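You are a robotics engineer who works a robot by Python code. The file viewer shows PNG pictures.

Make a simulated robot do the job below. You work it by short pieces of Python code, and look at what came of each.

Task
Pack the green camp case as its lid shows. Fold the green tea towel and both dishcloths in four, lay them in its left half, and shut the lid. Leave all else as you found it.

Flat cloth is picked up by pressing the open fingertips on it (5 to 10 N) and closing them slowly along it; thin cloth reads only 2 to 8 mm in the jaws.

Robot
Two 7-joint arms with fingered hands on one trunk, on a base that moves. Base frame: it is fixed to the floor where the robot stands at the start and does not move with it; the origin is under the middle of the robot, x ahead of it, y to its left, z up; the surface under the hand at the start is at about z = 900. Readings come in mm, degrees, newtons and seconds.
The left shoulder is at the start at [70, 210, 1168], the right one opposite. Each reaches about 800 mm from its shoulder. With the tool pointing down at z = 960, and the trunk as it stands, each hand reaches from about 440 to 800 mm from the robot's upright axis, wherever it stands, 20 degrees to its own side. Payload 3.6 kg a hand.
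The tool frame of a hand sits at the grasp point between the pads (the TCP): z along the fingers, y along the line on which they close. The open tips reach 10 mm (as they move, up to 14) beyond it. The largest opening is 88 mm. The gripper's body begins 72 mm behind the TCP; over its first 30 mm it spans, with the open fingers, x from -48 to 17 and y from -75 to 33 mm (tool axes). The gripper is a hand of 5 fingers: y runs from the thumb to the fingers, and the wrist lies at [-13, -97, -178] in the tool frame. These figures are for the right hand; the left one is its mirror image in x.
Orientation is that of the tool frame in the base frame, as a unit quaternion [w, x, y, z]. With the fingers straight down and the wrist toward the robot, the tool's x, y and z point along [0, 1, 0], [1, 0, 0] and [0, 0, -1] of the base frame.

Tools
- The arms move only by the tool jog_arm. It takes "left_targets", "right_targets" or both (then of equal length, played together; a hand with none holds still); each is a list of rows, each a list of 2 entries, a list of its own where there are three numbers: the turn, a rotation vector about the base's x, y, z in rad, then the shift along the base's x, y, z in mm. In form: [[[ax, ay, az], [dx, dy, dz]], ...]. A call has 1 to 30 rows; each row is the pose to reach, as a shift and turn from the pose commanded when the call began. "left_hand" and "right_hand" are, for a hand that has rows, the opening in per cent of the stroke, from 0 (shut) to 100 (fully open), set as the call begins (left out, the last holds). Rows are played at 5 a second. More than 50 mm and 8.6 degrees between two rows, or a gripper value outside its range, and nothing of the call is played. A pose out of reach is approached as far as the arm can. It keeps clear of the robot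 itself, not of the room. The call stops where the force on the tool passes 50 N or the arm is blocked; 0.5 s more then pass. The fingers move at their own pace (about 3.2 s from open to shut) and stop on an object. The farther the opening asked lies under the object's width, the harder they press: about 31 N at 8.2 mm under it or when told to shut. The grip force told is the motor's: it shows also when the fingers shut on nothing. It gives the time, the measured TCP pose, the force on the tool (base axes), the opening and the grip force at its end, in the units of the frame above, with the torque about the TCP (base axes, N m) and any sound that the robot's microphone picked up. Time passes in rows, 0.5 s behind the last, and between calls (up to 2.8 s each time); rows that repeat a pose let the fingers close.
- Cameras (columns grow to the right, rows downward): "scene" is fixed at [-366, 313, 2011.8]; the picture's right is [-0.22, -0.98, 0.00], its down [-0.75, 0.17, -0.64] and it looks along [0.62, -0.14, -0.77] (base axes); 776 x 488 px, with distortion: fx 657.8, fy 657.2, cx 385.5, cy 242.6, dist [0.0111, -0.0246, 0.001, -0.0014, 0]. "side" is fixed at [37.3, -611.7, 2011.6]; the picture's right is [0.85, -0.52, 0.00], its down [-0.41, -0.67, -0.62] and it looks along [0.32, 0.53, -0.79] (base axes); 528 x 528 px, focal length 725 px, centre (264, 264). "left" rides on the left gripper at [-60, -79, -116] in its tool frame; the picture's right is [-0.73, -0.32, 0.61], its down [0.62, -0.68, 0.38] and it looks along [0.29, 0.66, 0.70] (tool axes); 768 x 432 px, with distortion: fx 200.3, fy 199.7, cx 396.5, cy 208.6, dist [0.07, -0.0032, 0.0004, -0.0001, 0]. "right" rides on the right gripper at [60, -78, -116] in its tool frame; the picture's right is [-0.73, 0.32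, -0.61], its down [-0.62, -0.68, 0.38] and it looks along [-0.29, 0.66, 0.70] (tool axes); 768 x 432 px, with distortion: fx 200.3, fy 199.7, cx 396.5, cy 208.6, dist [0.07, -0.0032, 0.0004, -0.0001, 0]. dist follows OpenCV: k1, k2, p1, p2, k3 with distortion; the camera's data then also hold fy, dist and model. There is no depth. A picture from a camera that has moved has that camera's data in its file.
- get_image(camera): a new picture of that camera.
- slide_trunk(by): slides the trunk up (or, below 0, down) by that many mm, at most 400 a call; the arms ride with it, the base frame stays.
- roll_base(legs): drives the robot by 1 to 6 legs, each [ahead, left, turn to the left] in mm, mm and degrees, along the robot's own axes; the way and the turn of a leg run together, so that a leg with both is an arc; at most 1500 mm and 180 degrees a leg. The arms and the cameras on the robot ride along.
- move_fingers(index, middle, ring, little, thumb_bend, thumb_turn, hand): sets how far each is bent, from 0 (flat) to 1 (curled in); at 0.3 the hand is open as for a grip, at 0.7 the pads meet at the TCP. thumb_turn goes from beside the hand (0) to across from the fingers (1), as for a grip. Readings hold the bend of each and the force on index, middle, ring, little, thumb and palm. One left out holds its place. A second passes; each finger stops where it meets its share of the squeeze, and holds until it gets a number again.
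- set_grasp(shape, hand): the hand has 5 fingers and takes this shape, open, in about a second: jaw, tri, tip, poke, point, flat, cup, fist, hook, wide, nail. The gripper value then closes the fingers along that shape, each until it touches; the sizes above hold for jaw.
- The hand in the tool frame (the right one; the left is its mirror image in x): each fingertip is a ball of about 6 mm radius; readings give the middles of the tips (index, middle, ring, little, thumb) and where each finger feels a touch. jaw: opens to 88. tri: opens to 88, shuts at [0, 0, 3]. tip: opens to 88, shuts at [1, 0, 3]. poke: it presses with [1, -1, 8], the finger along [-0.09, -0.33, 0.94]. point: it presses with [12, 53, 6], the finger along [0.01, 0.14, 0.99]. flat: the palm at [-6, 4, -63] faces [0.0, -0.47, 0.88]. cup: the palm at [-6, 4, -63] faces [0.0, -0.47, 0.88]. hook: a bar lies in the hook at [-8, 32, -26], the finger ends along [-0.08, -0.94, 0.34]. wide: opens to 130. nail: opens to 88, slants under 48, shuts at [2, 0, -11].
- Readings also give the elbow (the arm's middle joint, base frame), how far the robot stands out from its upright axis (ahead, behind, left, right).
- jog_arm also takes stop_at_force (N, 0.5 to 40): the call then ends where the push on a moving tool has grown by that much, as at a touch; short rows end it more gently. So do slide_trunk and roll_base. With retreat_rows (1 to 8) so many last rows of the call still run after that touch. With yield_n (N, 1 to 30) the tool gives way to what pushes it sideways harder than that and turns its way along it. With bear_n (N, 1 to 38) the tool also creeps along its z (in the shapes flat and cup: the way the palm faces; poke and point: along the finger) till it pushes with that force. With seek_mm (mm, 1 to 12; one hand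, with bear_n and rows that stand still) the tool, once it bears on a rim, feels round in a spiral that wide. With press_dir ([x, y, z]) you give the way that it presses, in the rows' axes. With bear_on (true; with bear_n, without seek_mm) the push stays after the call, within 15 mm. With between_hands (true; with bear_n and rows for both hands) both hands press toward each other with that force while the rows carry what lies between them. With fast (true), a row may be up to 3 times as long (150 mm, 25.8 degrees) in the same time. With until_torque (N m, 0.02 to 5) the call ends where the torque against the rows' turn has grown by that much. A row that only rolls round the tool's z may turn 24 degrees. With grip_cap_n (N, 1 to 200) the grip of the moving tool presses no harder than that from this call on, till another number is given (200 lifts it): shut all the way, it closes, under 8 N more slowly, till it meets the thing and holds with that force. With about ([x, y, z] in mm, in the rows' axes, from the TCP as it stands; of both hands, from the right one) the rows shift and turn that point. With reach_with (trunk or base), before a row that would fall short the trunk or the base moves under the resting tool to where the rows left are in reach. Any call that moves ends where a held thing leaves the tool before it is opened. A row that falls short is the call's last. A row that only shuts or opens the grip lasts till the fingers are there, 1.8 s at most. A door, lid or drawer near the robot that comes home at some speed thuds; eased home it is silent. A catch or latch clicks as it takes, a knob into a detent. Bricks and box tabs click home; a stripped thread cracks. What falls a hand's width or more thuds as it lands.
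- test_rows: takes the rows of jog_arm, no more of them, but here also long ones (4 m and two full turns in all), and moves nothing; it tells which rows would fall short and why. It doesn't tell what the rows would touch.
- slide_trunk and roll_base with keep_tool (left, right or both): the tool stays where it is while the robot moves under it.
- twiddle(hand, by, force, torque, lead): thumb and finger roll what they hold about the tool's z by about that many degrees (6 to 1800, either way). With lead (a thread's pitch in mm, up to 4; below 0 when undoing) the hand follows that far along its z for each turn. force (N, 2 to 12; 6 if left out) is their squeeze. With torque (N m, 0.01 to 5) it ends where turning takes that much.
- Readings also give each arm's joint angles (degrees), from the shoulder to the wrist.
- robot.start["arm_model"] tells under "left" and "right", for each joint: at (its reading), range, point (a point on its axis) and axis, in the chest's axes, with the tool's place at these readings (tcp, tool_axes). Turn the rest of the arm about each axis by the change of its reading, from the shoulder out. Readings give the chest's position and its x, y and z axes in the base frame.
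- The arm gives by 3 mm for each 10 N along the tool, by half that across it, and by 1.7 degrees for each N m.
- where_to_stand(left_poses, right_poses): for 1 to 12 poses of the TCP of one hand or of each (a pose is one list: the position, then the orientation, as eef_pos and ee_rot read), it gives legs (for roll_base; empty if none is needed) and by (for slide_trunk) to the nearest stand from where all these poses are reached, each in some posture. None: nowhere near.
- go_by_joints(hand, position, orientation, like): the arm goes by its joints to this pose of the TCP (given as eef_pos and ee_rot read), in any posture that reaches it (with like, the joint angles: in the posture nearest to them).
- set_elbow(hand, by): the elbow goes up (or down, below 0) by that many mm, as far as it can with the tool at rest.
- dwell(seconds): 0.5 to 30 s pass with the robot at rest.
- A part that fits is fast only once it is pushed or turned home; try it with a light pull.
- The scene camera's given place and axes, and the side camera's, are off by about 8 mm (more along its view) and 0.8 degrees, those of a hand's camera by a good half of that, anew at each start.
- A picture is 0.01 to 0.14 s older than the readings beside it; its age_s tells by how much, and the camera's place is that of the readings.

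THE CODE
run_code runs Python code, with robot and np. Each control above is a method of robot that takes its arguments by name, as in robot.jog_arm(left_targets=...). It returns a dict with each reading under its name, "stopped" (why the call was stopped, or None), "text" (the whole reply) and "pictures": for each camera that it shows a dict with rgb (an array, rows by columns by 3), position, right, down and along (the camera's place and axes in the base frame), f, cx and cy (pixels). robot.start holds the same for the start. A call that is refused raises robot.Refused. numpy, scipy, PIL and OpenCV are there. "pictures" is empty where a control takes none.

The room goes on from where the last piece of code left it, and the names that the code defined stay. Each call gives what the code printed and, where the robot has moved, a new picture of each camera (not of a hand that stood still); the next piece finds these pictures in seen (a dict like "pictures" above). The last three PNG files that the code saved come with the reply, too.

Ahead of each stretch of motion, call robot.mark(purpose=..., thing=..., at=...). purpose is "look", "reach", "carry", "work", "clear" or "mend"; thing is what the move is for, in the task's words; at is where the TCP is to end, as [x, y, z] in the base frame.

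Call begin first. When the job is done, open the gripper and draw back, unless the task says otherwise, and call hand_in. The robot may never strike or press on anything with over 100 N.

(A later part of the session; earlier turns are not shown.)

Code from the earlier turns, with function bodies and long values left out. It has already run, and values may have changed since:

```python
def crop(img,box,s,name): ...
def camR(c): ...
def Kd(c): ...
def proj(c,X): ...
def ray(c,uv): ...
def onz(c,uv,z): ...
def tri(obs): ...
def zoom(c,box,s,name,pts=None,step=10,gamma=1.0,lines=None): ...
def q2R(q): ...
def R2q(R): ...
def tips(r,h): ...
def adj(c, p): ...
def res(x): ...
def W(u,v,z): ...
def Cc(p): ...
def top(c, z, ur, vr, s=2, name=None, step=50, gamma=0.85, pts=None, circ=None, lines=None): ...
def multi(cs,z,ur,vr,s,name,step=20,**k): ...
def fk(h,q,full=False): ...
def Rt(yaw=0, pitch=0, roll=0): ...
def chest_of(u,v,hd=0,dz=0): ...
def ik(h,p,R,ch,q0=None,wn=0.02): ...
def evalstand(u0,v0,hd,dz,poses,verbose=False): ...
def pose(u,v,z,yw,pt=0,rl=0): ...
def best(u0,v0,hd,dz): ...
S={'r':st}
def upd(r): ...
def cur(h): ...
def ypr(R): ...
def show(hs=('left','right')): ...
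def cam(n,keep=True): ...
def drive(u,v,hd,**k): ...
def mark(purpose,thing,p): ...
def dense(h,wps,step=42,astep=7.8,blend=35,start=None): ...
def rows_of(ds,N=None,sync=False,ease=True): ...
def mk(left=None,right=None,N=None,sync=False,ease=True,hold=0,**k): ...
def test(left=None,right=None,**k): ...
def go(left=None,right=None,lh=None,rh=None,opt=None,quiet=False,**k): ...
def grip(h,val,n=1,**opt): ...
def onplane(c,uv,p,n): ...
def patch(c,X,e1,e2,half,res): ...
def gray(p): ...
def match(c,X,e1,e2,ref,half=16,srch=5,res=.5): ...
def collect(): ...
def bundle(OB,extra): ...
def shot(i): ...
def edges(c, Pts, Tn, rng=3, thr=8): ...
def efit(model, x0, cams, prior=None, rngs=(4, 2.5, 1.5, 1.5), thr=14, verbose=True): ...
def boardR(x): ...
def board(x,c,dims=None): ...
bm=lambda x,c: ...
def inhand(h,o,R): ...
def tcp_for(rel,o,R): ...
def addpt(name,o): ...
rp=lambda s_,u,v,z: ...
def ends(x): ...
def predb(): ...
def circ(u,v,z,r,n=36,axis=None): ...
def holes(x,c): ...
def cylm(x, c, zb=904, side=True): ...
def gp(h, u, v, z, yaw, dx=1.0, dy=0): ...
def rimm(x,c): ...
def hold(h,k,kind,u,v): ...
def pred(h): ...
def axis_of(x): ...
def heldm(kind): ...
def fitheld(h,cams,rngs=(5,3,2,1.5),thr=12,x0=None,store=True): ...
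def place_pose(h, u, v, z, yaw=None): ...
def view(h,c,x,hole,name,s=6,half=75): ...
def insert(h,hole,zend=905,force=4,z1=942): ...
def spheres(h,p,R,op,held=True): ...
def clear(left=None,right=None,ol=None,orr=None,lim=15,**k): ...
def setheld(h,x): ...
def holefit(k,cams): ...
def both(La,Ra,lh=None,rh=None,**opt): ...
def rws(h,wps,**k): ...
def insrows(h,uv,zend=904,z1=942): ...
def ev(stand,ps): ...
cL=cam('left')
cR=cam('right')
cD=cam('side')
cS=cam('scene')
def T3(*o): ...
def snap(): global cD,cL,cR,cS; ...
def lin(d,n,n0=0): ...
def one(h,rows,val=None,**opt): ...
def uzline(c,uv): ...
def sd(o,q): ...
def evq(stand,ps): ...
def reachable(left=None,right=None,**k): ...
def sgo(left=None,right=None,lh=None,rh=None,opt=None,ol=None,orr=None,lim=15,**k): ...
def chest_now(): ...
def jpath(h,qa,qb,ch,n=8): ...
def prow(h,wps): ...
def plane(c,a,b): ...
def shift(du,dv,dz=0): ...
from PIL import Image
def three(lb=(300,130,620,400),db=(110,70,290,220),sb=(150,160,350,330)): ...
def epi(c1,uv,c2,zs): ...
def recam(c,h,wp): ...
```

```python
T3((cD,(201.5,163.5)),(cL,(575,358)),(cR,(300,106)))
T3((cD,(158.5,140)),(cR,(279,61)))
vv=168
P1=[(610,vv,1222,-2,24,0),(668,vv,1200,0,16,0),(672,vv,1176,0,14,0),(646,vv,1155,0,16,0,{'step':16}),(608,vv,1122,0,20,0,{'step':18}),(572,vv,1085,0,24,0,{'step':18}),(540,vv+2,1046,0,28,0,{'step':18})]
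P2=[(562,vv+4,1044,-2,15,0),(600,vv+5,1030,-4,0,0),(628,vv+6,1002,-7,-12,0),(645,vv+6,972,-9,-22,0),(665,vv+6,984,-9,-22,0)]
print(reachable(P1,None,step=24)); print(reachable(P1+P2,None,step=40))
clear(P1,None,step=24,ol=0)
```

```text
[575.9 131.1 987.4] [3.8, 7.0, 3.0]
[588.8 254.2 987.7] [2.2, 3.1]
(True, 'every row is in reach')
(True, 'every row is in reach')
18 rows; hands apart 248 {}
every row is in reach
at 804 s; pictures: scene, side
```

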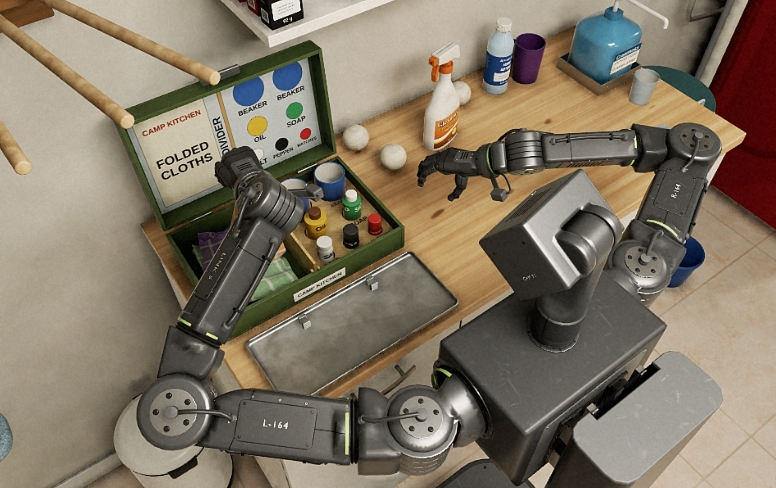

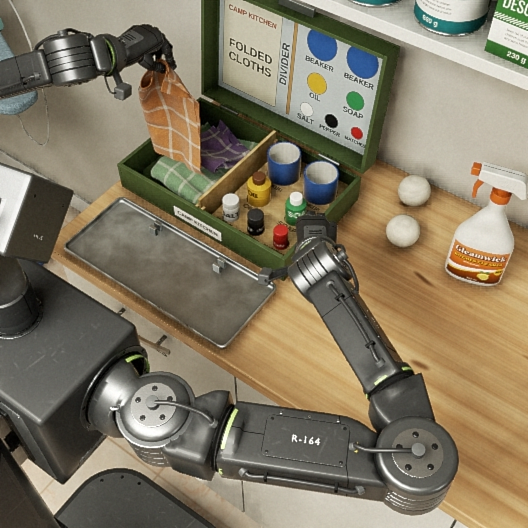

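```python
mark('work','orange dishcloth',(540,172,1046))
P1=[(610,164,1222,-2,24,0),(662,162,1200,1,16,0,{'step':16}),(668,162,1172,1,14,0,{'step':10}),(644,163,1153,1,16,0,{'step':14}),(608,165,1122,1,20,0,{'step':16}),(572,168,1085,1,24,0,{'step':16}),(542,172,1048,1,28,0,{'step':16})]
sgo(left=P1,step=20,ol=0)
snap()
Image.fromarray(cD['rgb']).crop((100,60,300,230)).resize((1200,1020),Image.LANCZOS).save('/tmp/d.png')
Image.fromarray(cL['rgb']).crop((330,130,630,400)).resize((1200,1080),Image.LANCZOS).save('/tmp/l.png')
Image.fromarray(cR['rgb']).crop((170,0,400,170)).resize((1150,850),Image.LANCZOS).save('/tmp/r.png')
```

```text
22 rows; hands apart 246 {}
every row is in reach
t 808.6 stopped None base [-21.7 -23.6] 1.0 chest z 1178.4 []
  left [ 540.2  172.1 1048.8] [ 1.1 28.  -0.1] F [-0.4 -2.1 -1.3] T [0.16, -0.18, 0.26] open 0.0 grip 15.8 ff [0.0, 0.1, 0.1, 0.1, 0.1, 0.0] q [82.0, 59.0, -84.0, 126.0, 23.0, -70.0, 79.0] elb [ 222.  435. 1157.]
at 809 s; pictures: scene, left, side, d.png, l.png, r.png
```

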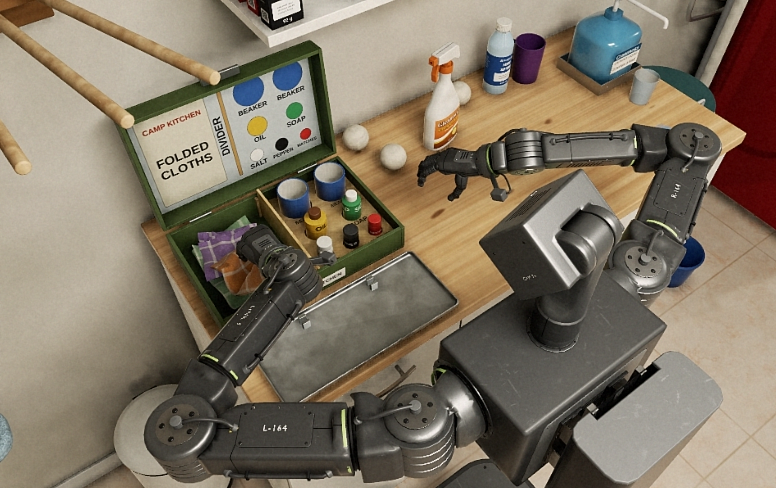

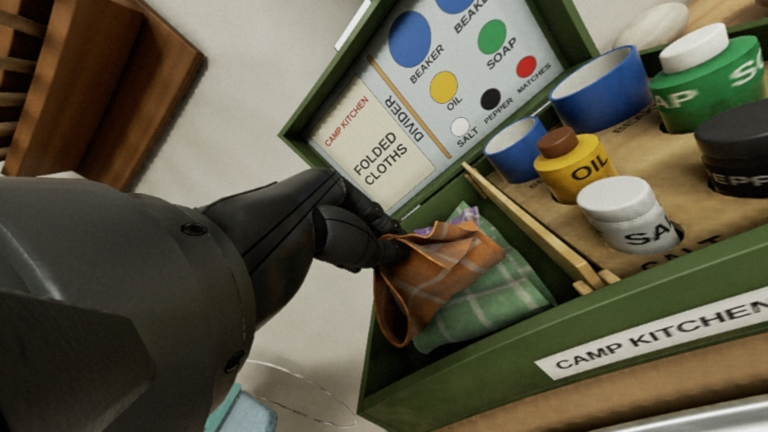

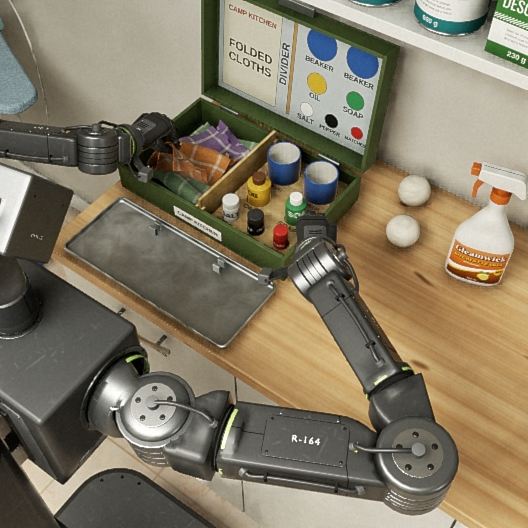

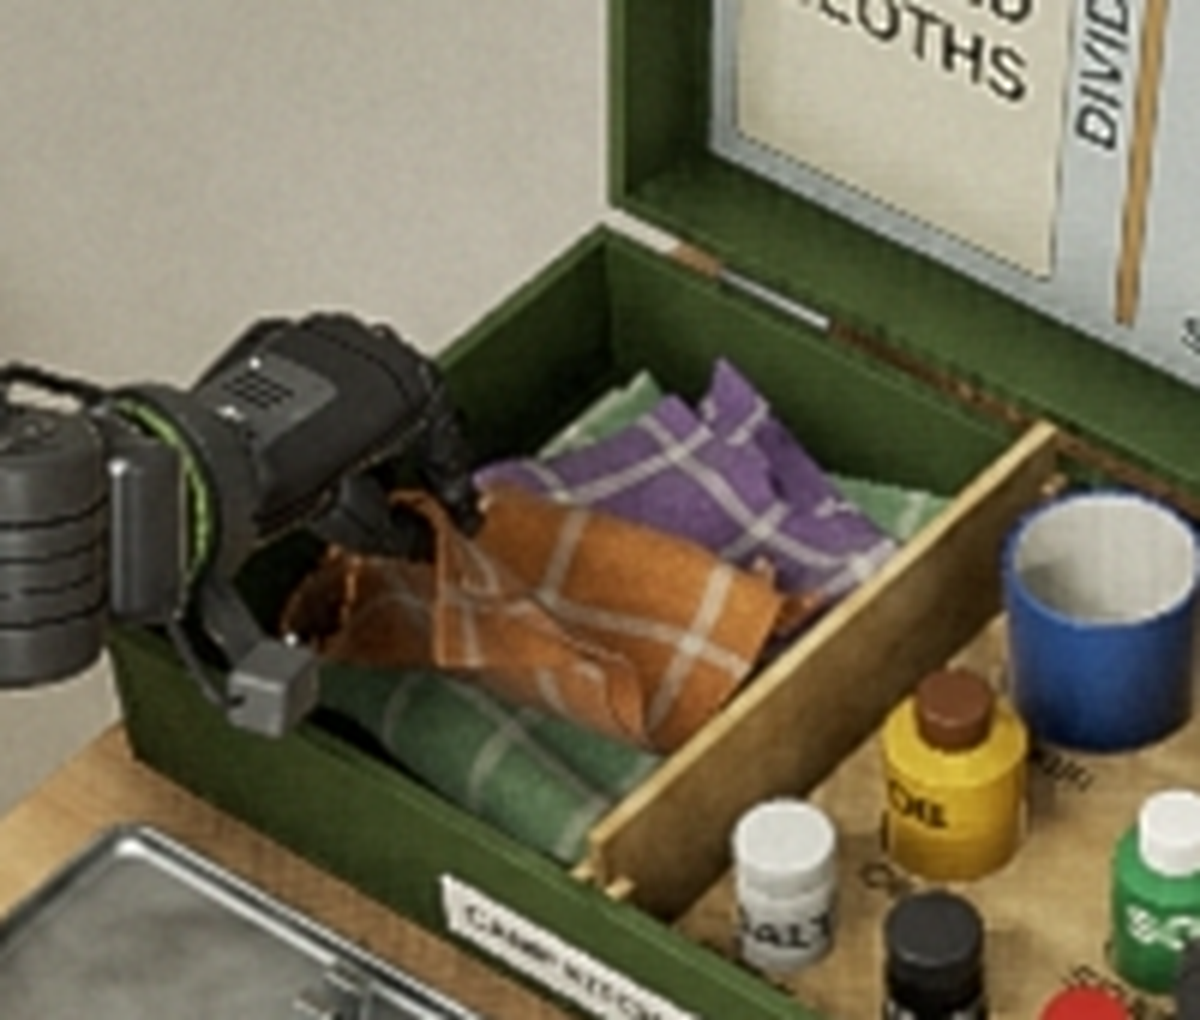

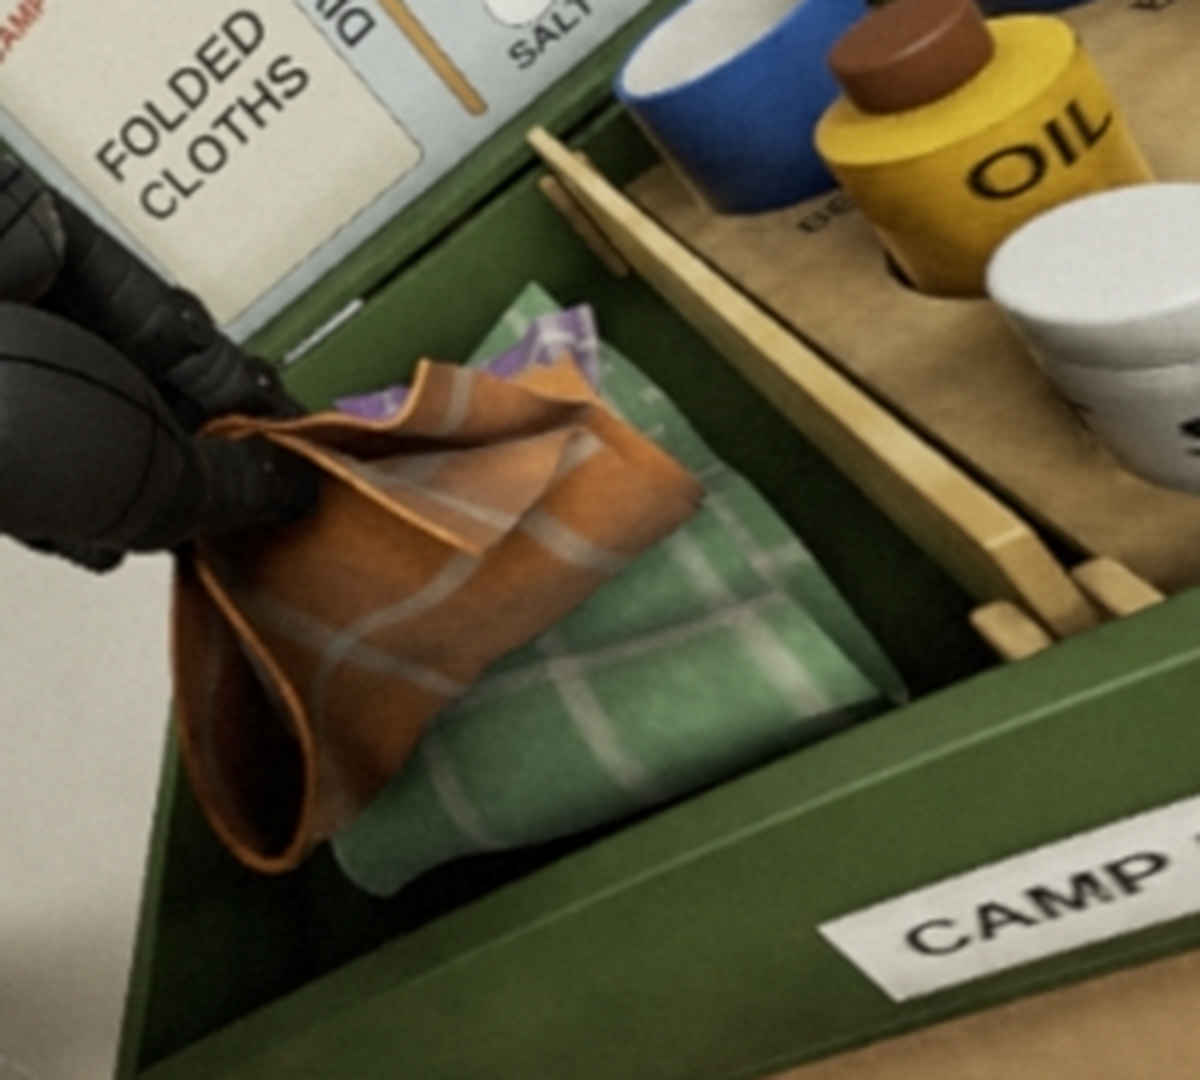

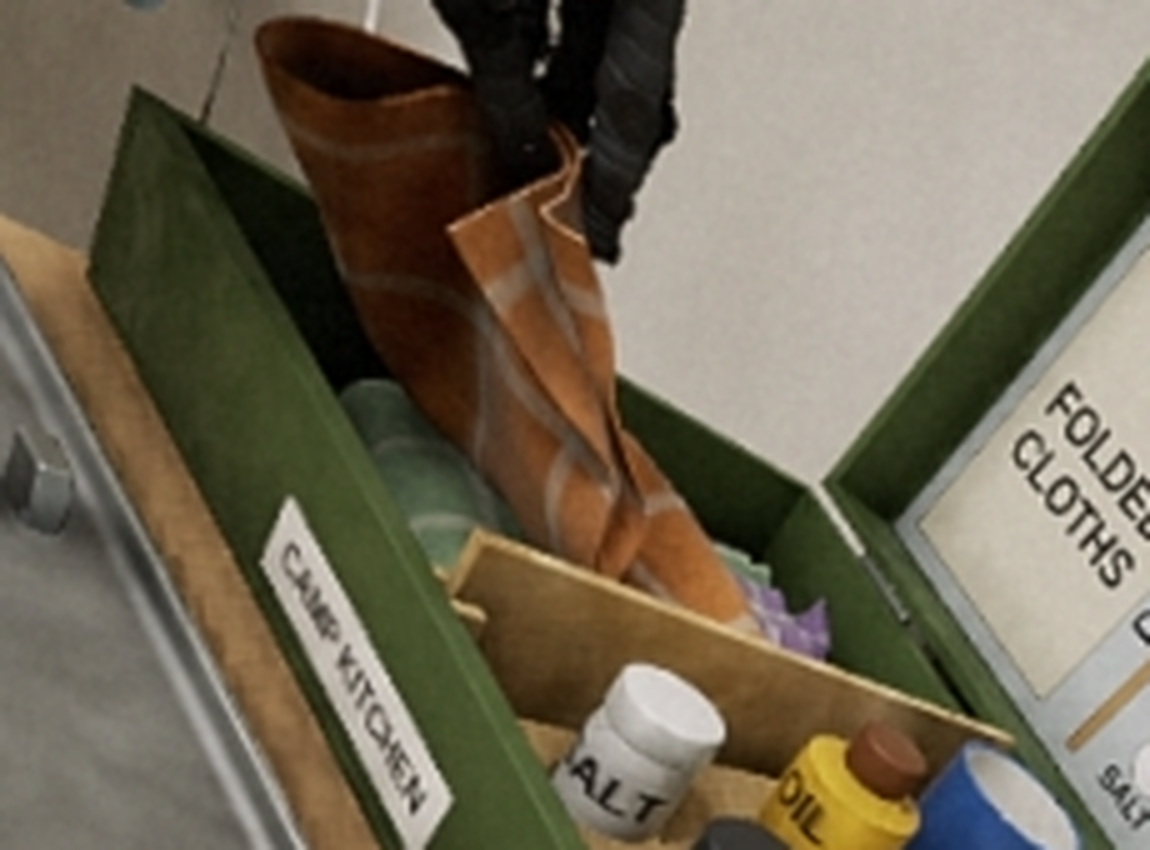

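```python
zoom(cS,(190,215,280,305),13,'/tmp/s.png',step=5)
zoom(cD,(150,120,250,200),12,'/tmp/d.png',step=5)
zoom(cR,(255,70,345,150),13,'/tmp/r.png',step=5)
```

```text
at 809 s; pictures: s.png, d.png, r.png
```

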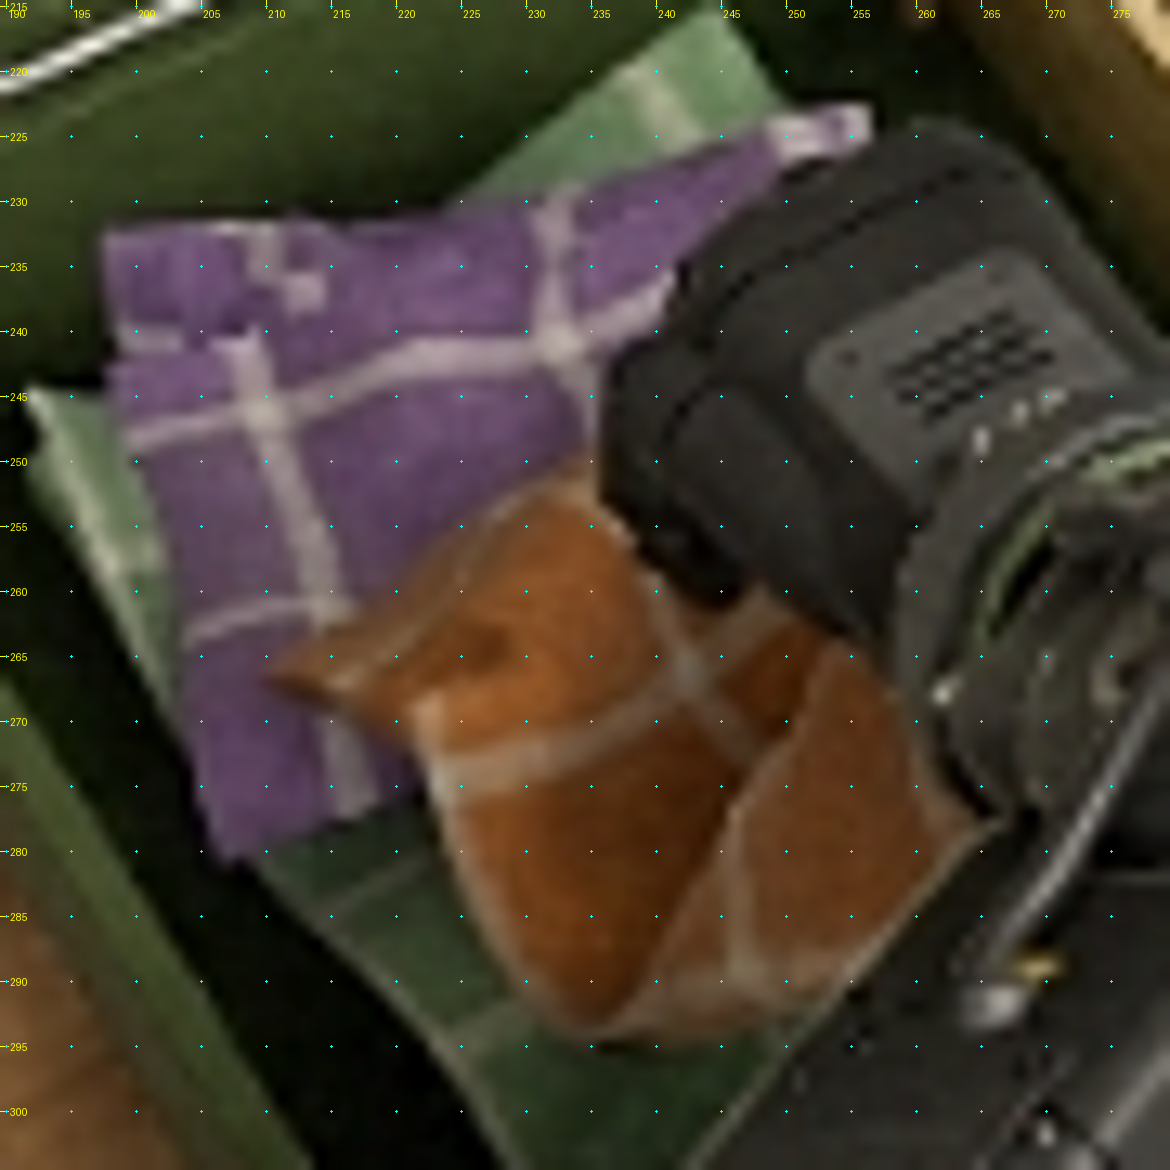

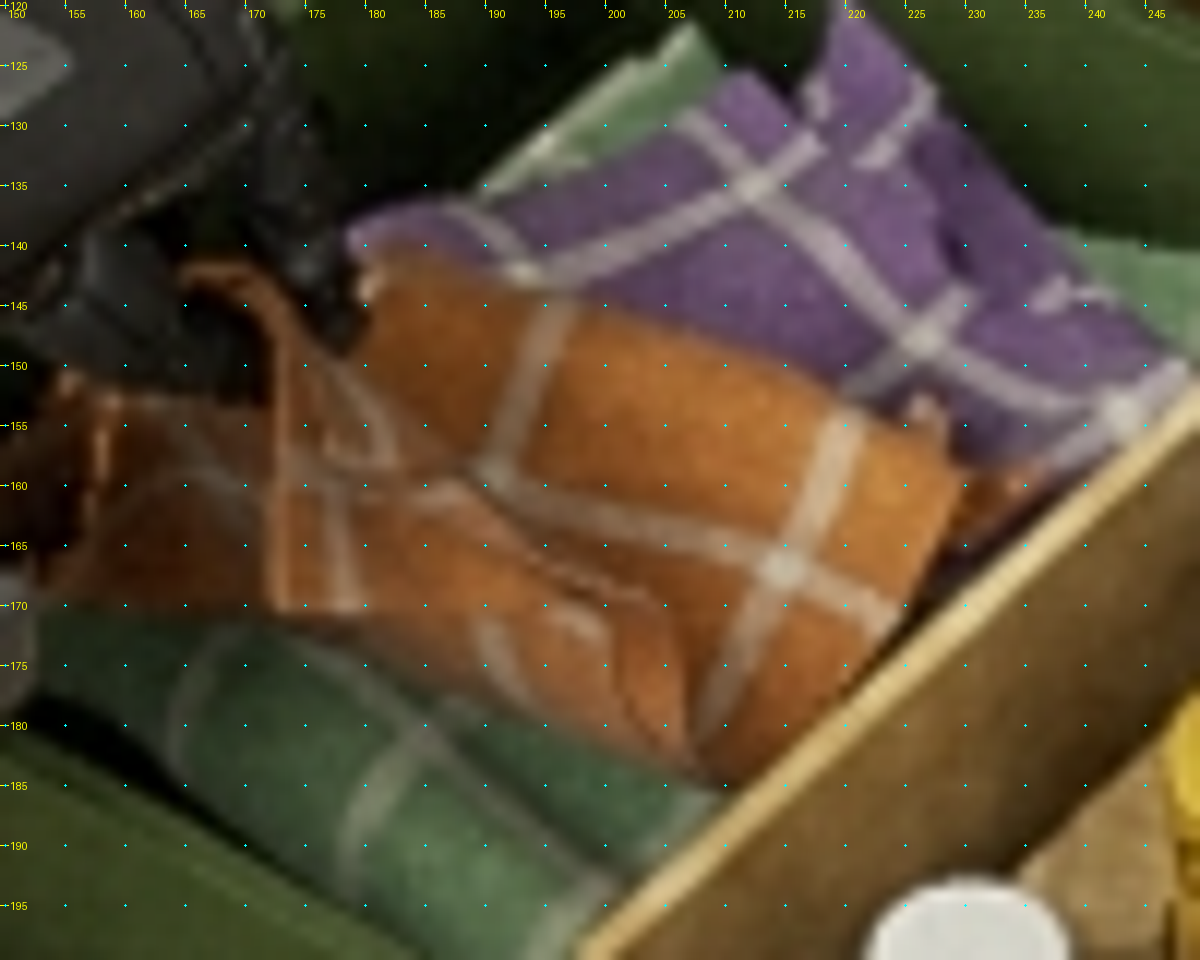

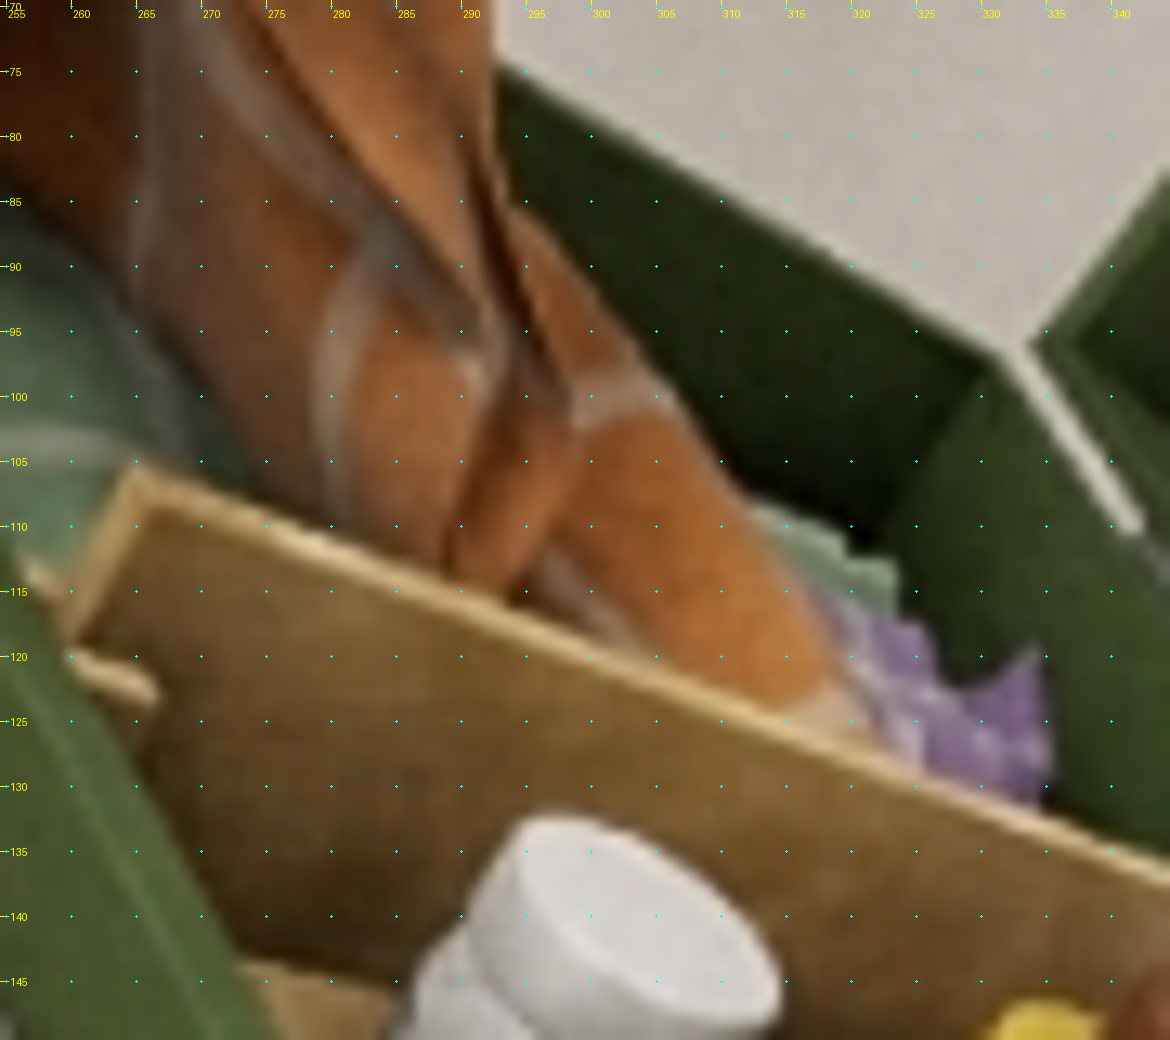

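```python
T3((cS,(242,266.5)),(cD,(190.5,159)))
T3((cS,(233.5,252.5)),(cD,(196,145)))
T3((cS,(222.5,269.5)),(cD,(180.5,143)))
for z in (925,935,945):
    print(z,'Lcorner',Cc(onz(cS,[(209,267)],z)),'hem mid',Cc(onz(cS,[(234.5,249.5)],z)),'Rcorner',Cc(onz(cD,[(236,159)],z)), 'Rstripe x',Cc(onz(cD,[(215,167)],z)))
print('fold left',Cc(onz(cS,[(234,294)],950)))
T3((cL,(505,252)),(cD,(209,185)))
T3((cL,(397,347)),(cR,(222,6)))
```

```text
[609.3 195.5 946.2] [0.4, 0.3]
[633.3 197.7 967.5] [0.1, 0.1]
[620.7 232.9 957.9] [2.2, 2.1]
925 Lcorner [[663.3 247.1 925. ]] hem mid [[674.6 182.9 925. ]] Rcorner [[682.9 132.6 925. ]] Rstripe x [[637.8 154.  925. ]]
935 Lcorner [[655.1 248.7 935. ]] hem mid [[666.4 185.1 935. ]] Rcorner [[674.8 126.  935. ]] Rstripe x [[630.1 147.3 935. ]]
945 Lcorner [[646.9 250.4 945. ]] hem mid [[658.1 187.4 945. ]] Rcorner [[666.6 119.5 945. ]] Rstripe x [[622.4 140.5 945. ]]
fold left [[553.8 240.6 950. ]]
[571.1 115.  951.6] [1.4, 0.6]
[ 476.5  184.1 1033.5] [3.0, 1.4]
at 809 s; pictures: none, as the robot has not moved
```

```python
P2=[(562,174,1048,1,15,0),(598,176,1036,2,0,-2),(628,177,1010,4,-12,-5),(646,177,982,5,-21,-7)]
print(reachable(P2+[(666,177,990,5,-21,-7)],None,step=14))
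mark('work','orange dishcloth',(646,177,982))
sgo(left=P2,step=13,ol=0)
snap()
three(lb=(330,110,660,420))
```

```text
(True, 'every row is in reach')
12 rows; hands apart 247 {}
every row is in reach
t 811.7 stopped None base [-21.7 -23.6] 1.0 chest z 1179.0 []
  left [646.3 176.4 981.9] [  5.  -20.9  -6.8] F [-0.   0.8  1.9] T [-0.06, 0.04, -0.02] open 0.0 grip 16.3 ff [0.0, 0.1, 0.1, 0.0, 0.0, 0.0] q [89.0, 26.0, -87.0, 50.0, 85.0, -74.0, 32.0] elb [ 332.  296. 1176.]
at 812 s; pictures: scene, left, side, l.png, d.png, s.png
```

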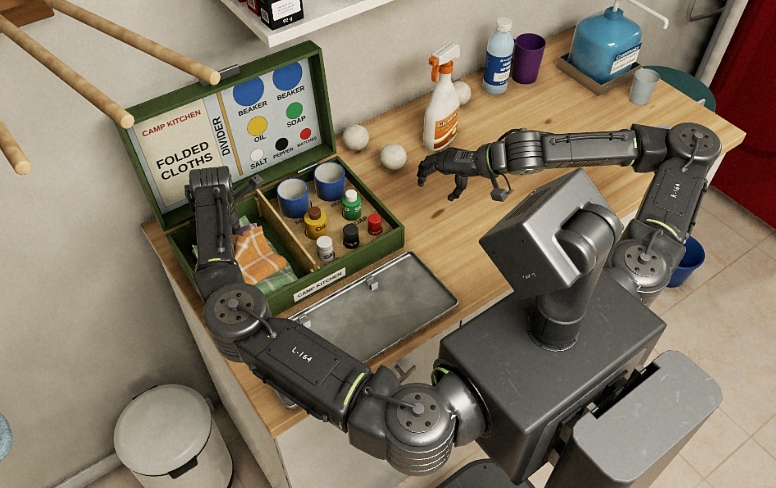

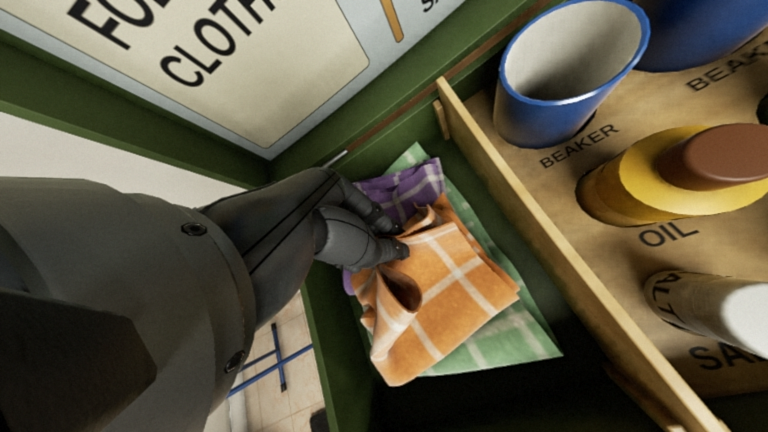

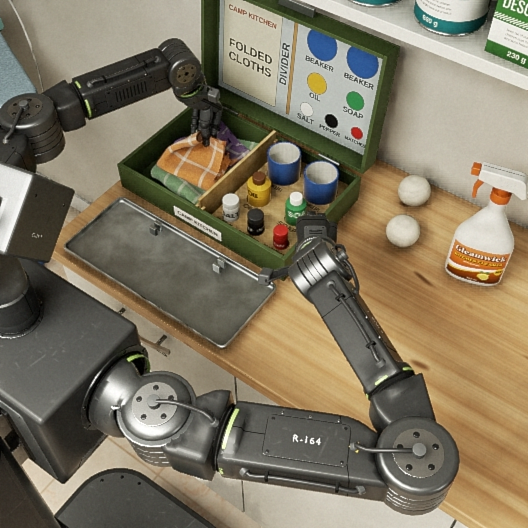

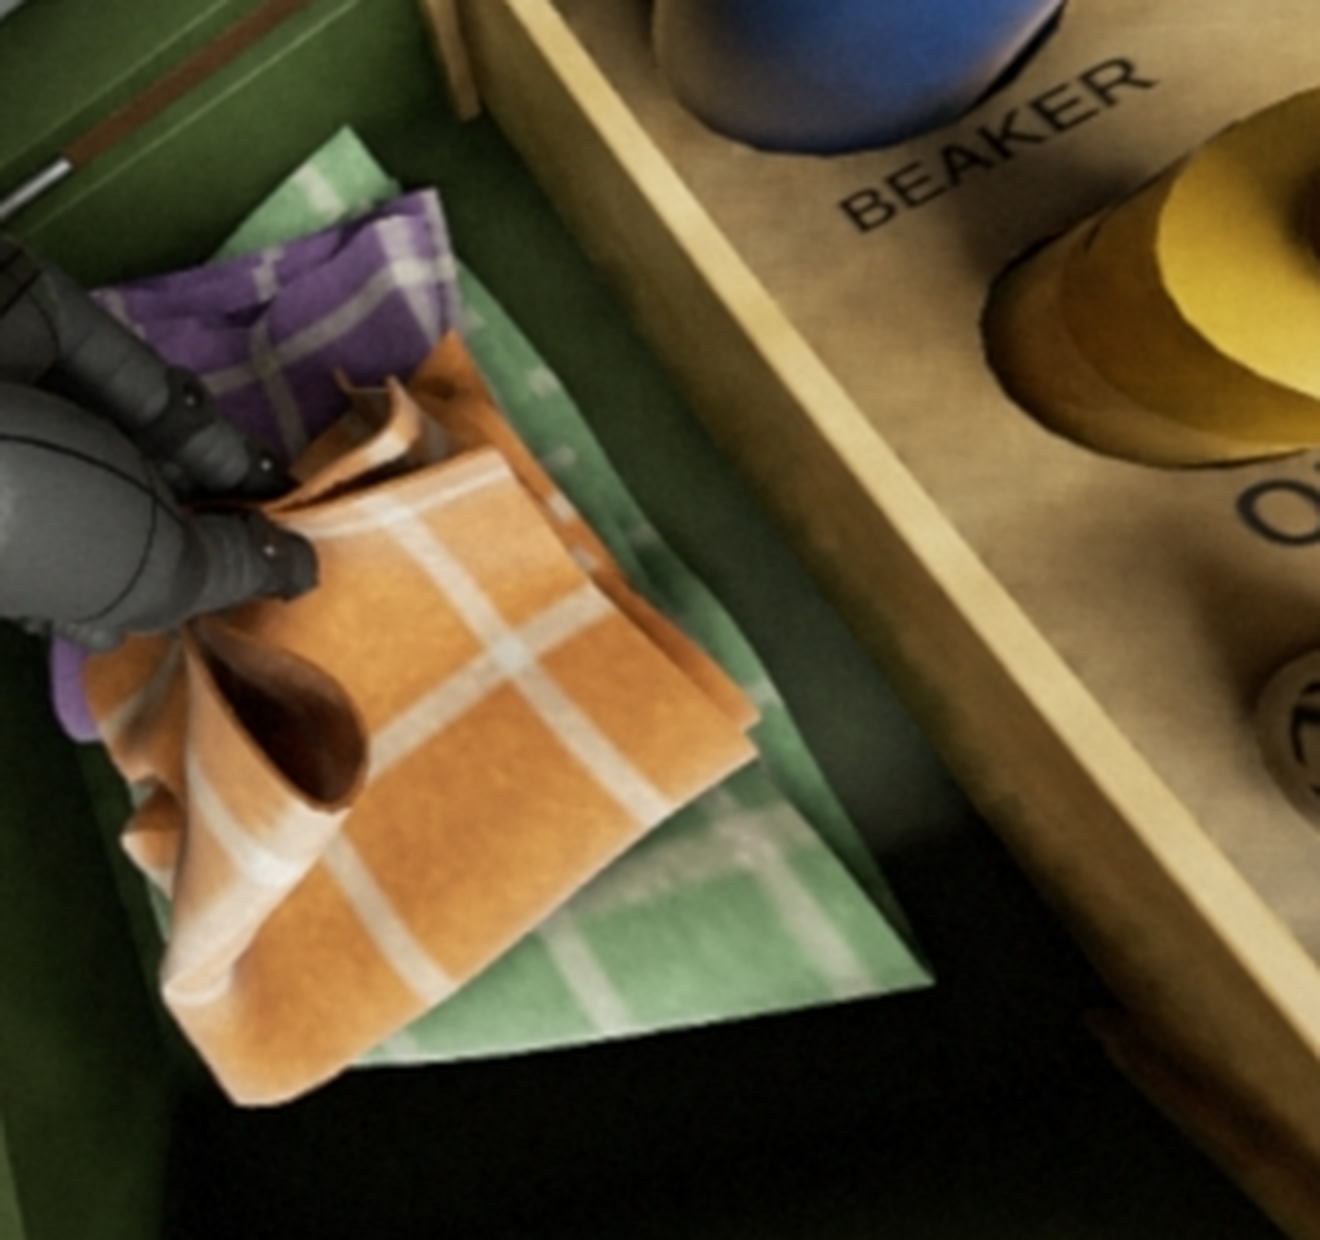

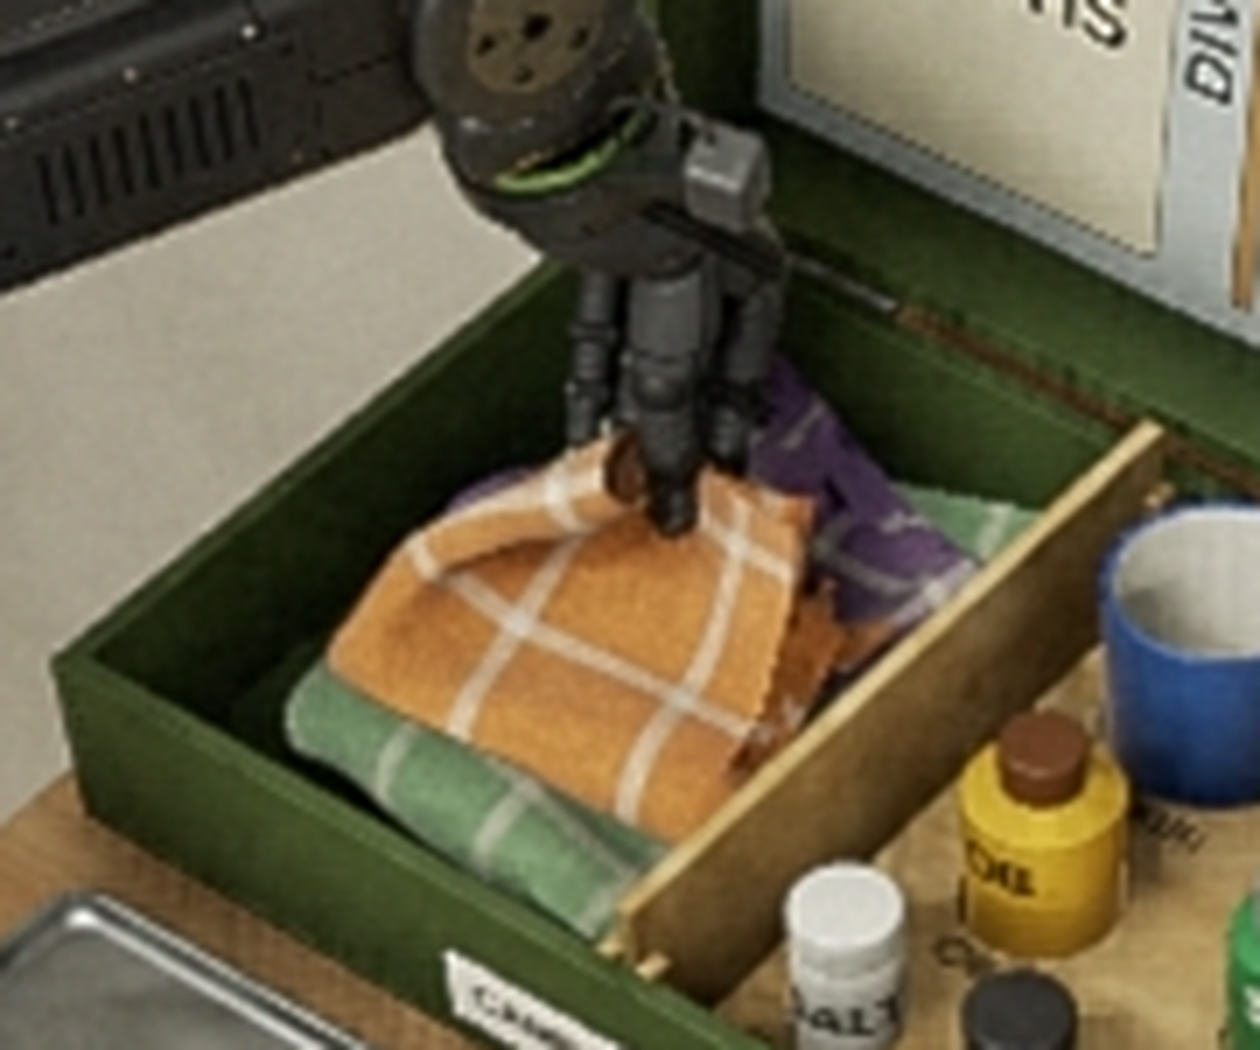

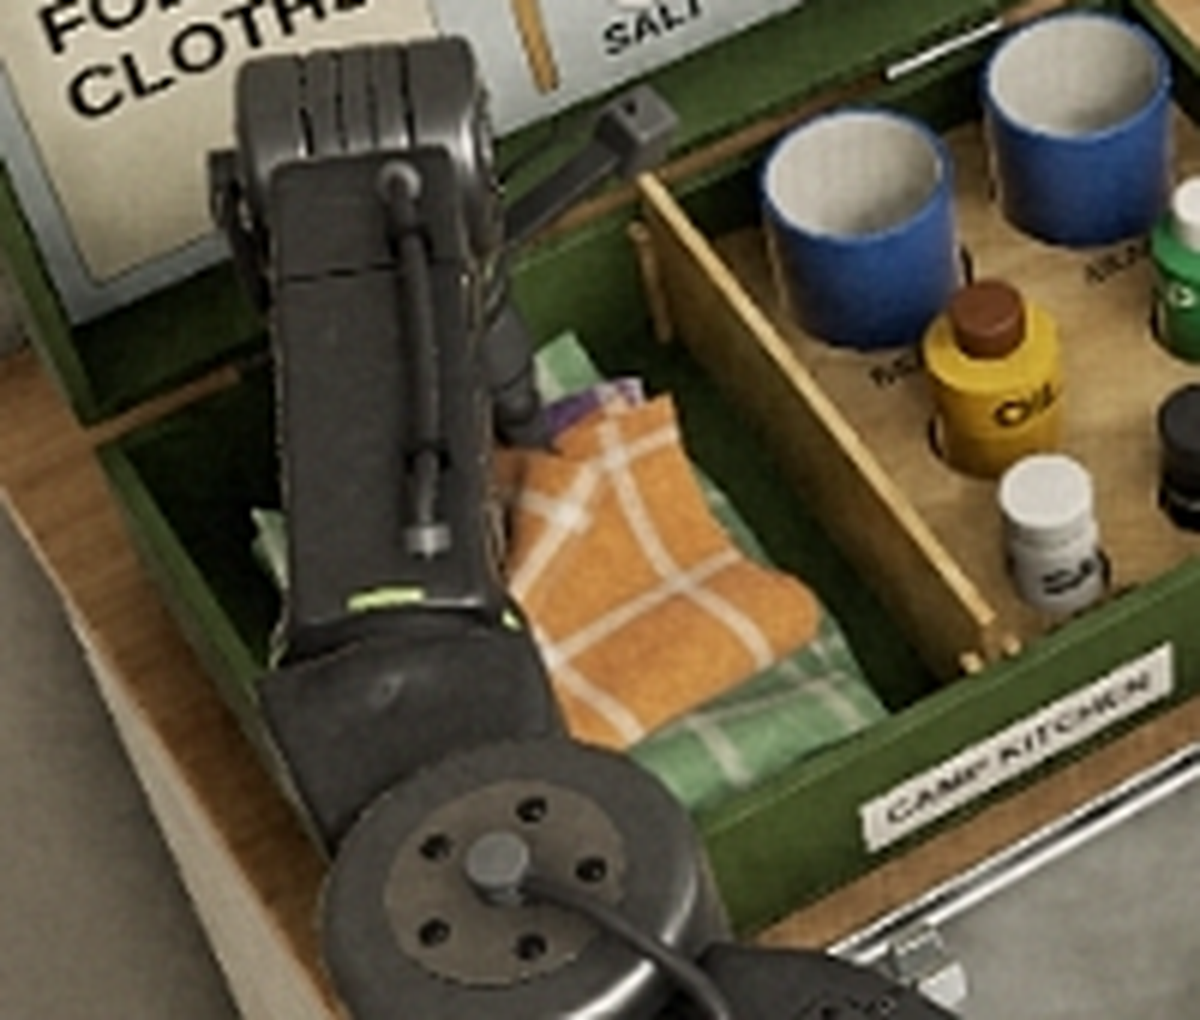

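```python
T3((cL,(457.5,273.5)),(cD,(208,169)),(cS,(264,258)))
T3((cD,(184,159.5)),(cS,(242.5,270.5)))
T3((cL,(455,222.5)),(cD,(225,141)),(cS,(261.5,226)))
T3((cL,(443.5,193)),(cD,(236,159.5)))
T3((cL,(415,311)),(cD,(197,137)))
T3((cL,(393,386)),(cD,(157,165)))
T3((cL,(519,297)),(cS,(286,263)))
```

```text
[605.5 148.2 945.5] [1.2, 1.4, 1.2]
[595.1 200.8 952.6] [0.5, 0.5]
[ 636.4  127.  1006.8] [3.2, 3.3, 2.4]
[675.2 124.7 934.7] [1.5, 0.7]
[ 602.8  164.7 1029.1] [0.2, 0.1]
[552.1 237.8 951.9] [1.2, 0.4]
[571.3 116.5 937.3] [0.8, 0.3]
at 812 s; pictures: none, as the robot has not moved
```

```python
P3=[(660,177,976,5,-19,-7),(672,177,968,5,-16,-7)]
print(reachable(P3+[(682,182,972,5,-14,-7)],None,step=8))
mark('work','orange dishcloth',(672,177,968))
sgo(left=P3,step=8,ol=0)
snap()
T3((cD,(208,169)),(cS,(264,258))) if False else None
three(lb=(330,110,660,420))
```

```text
(True, 'every row is in reach')
6 rows; hands apart 292 {}
every row is in reach
t 813.3 stopped None base [-21.7 -23.6] 1.0 chest z 1179.0 []
  left [672.  177.2 968. ] [  4.9 -16.1  -7. ] F [-0.4  0.1  1.1] T [0.02, -0.01, 0.01] open 0.0 grip 16.2 ff [0.0, 0.1, 0.0, 0.1, 0.0, 0.1] q [87.0, 23.0, -86.0, 44.0, 82.0, -68.0, 29.0] elb [ 338.  282. 1167.]
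at 813 s; pictures: scene, left, side, l.png, d.png, s.png
```

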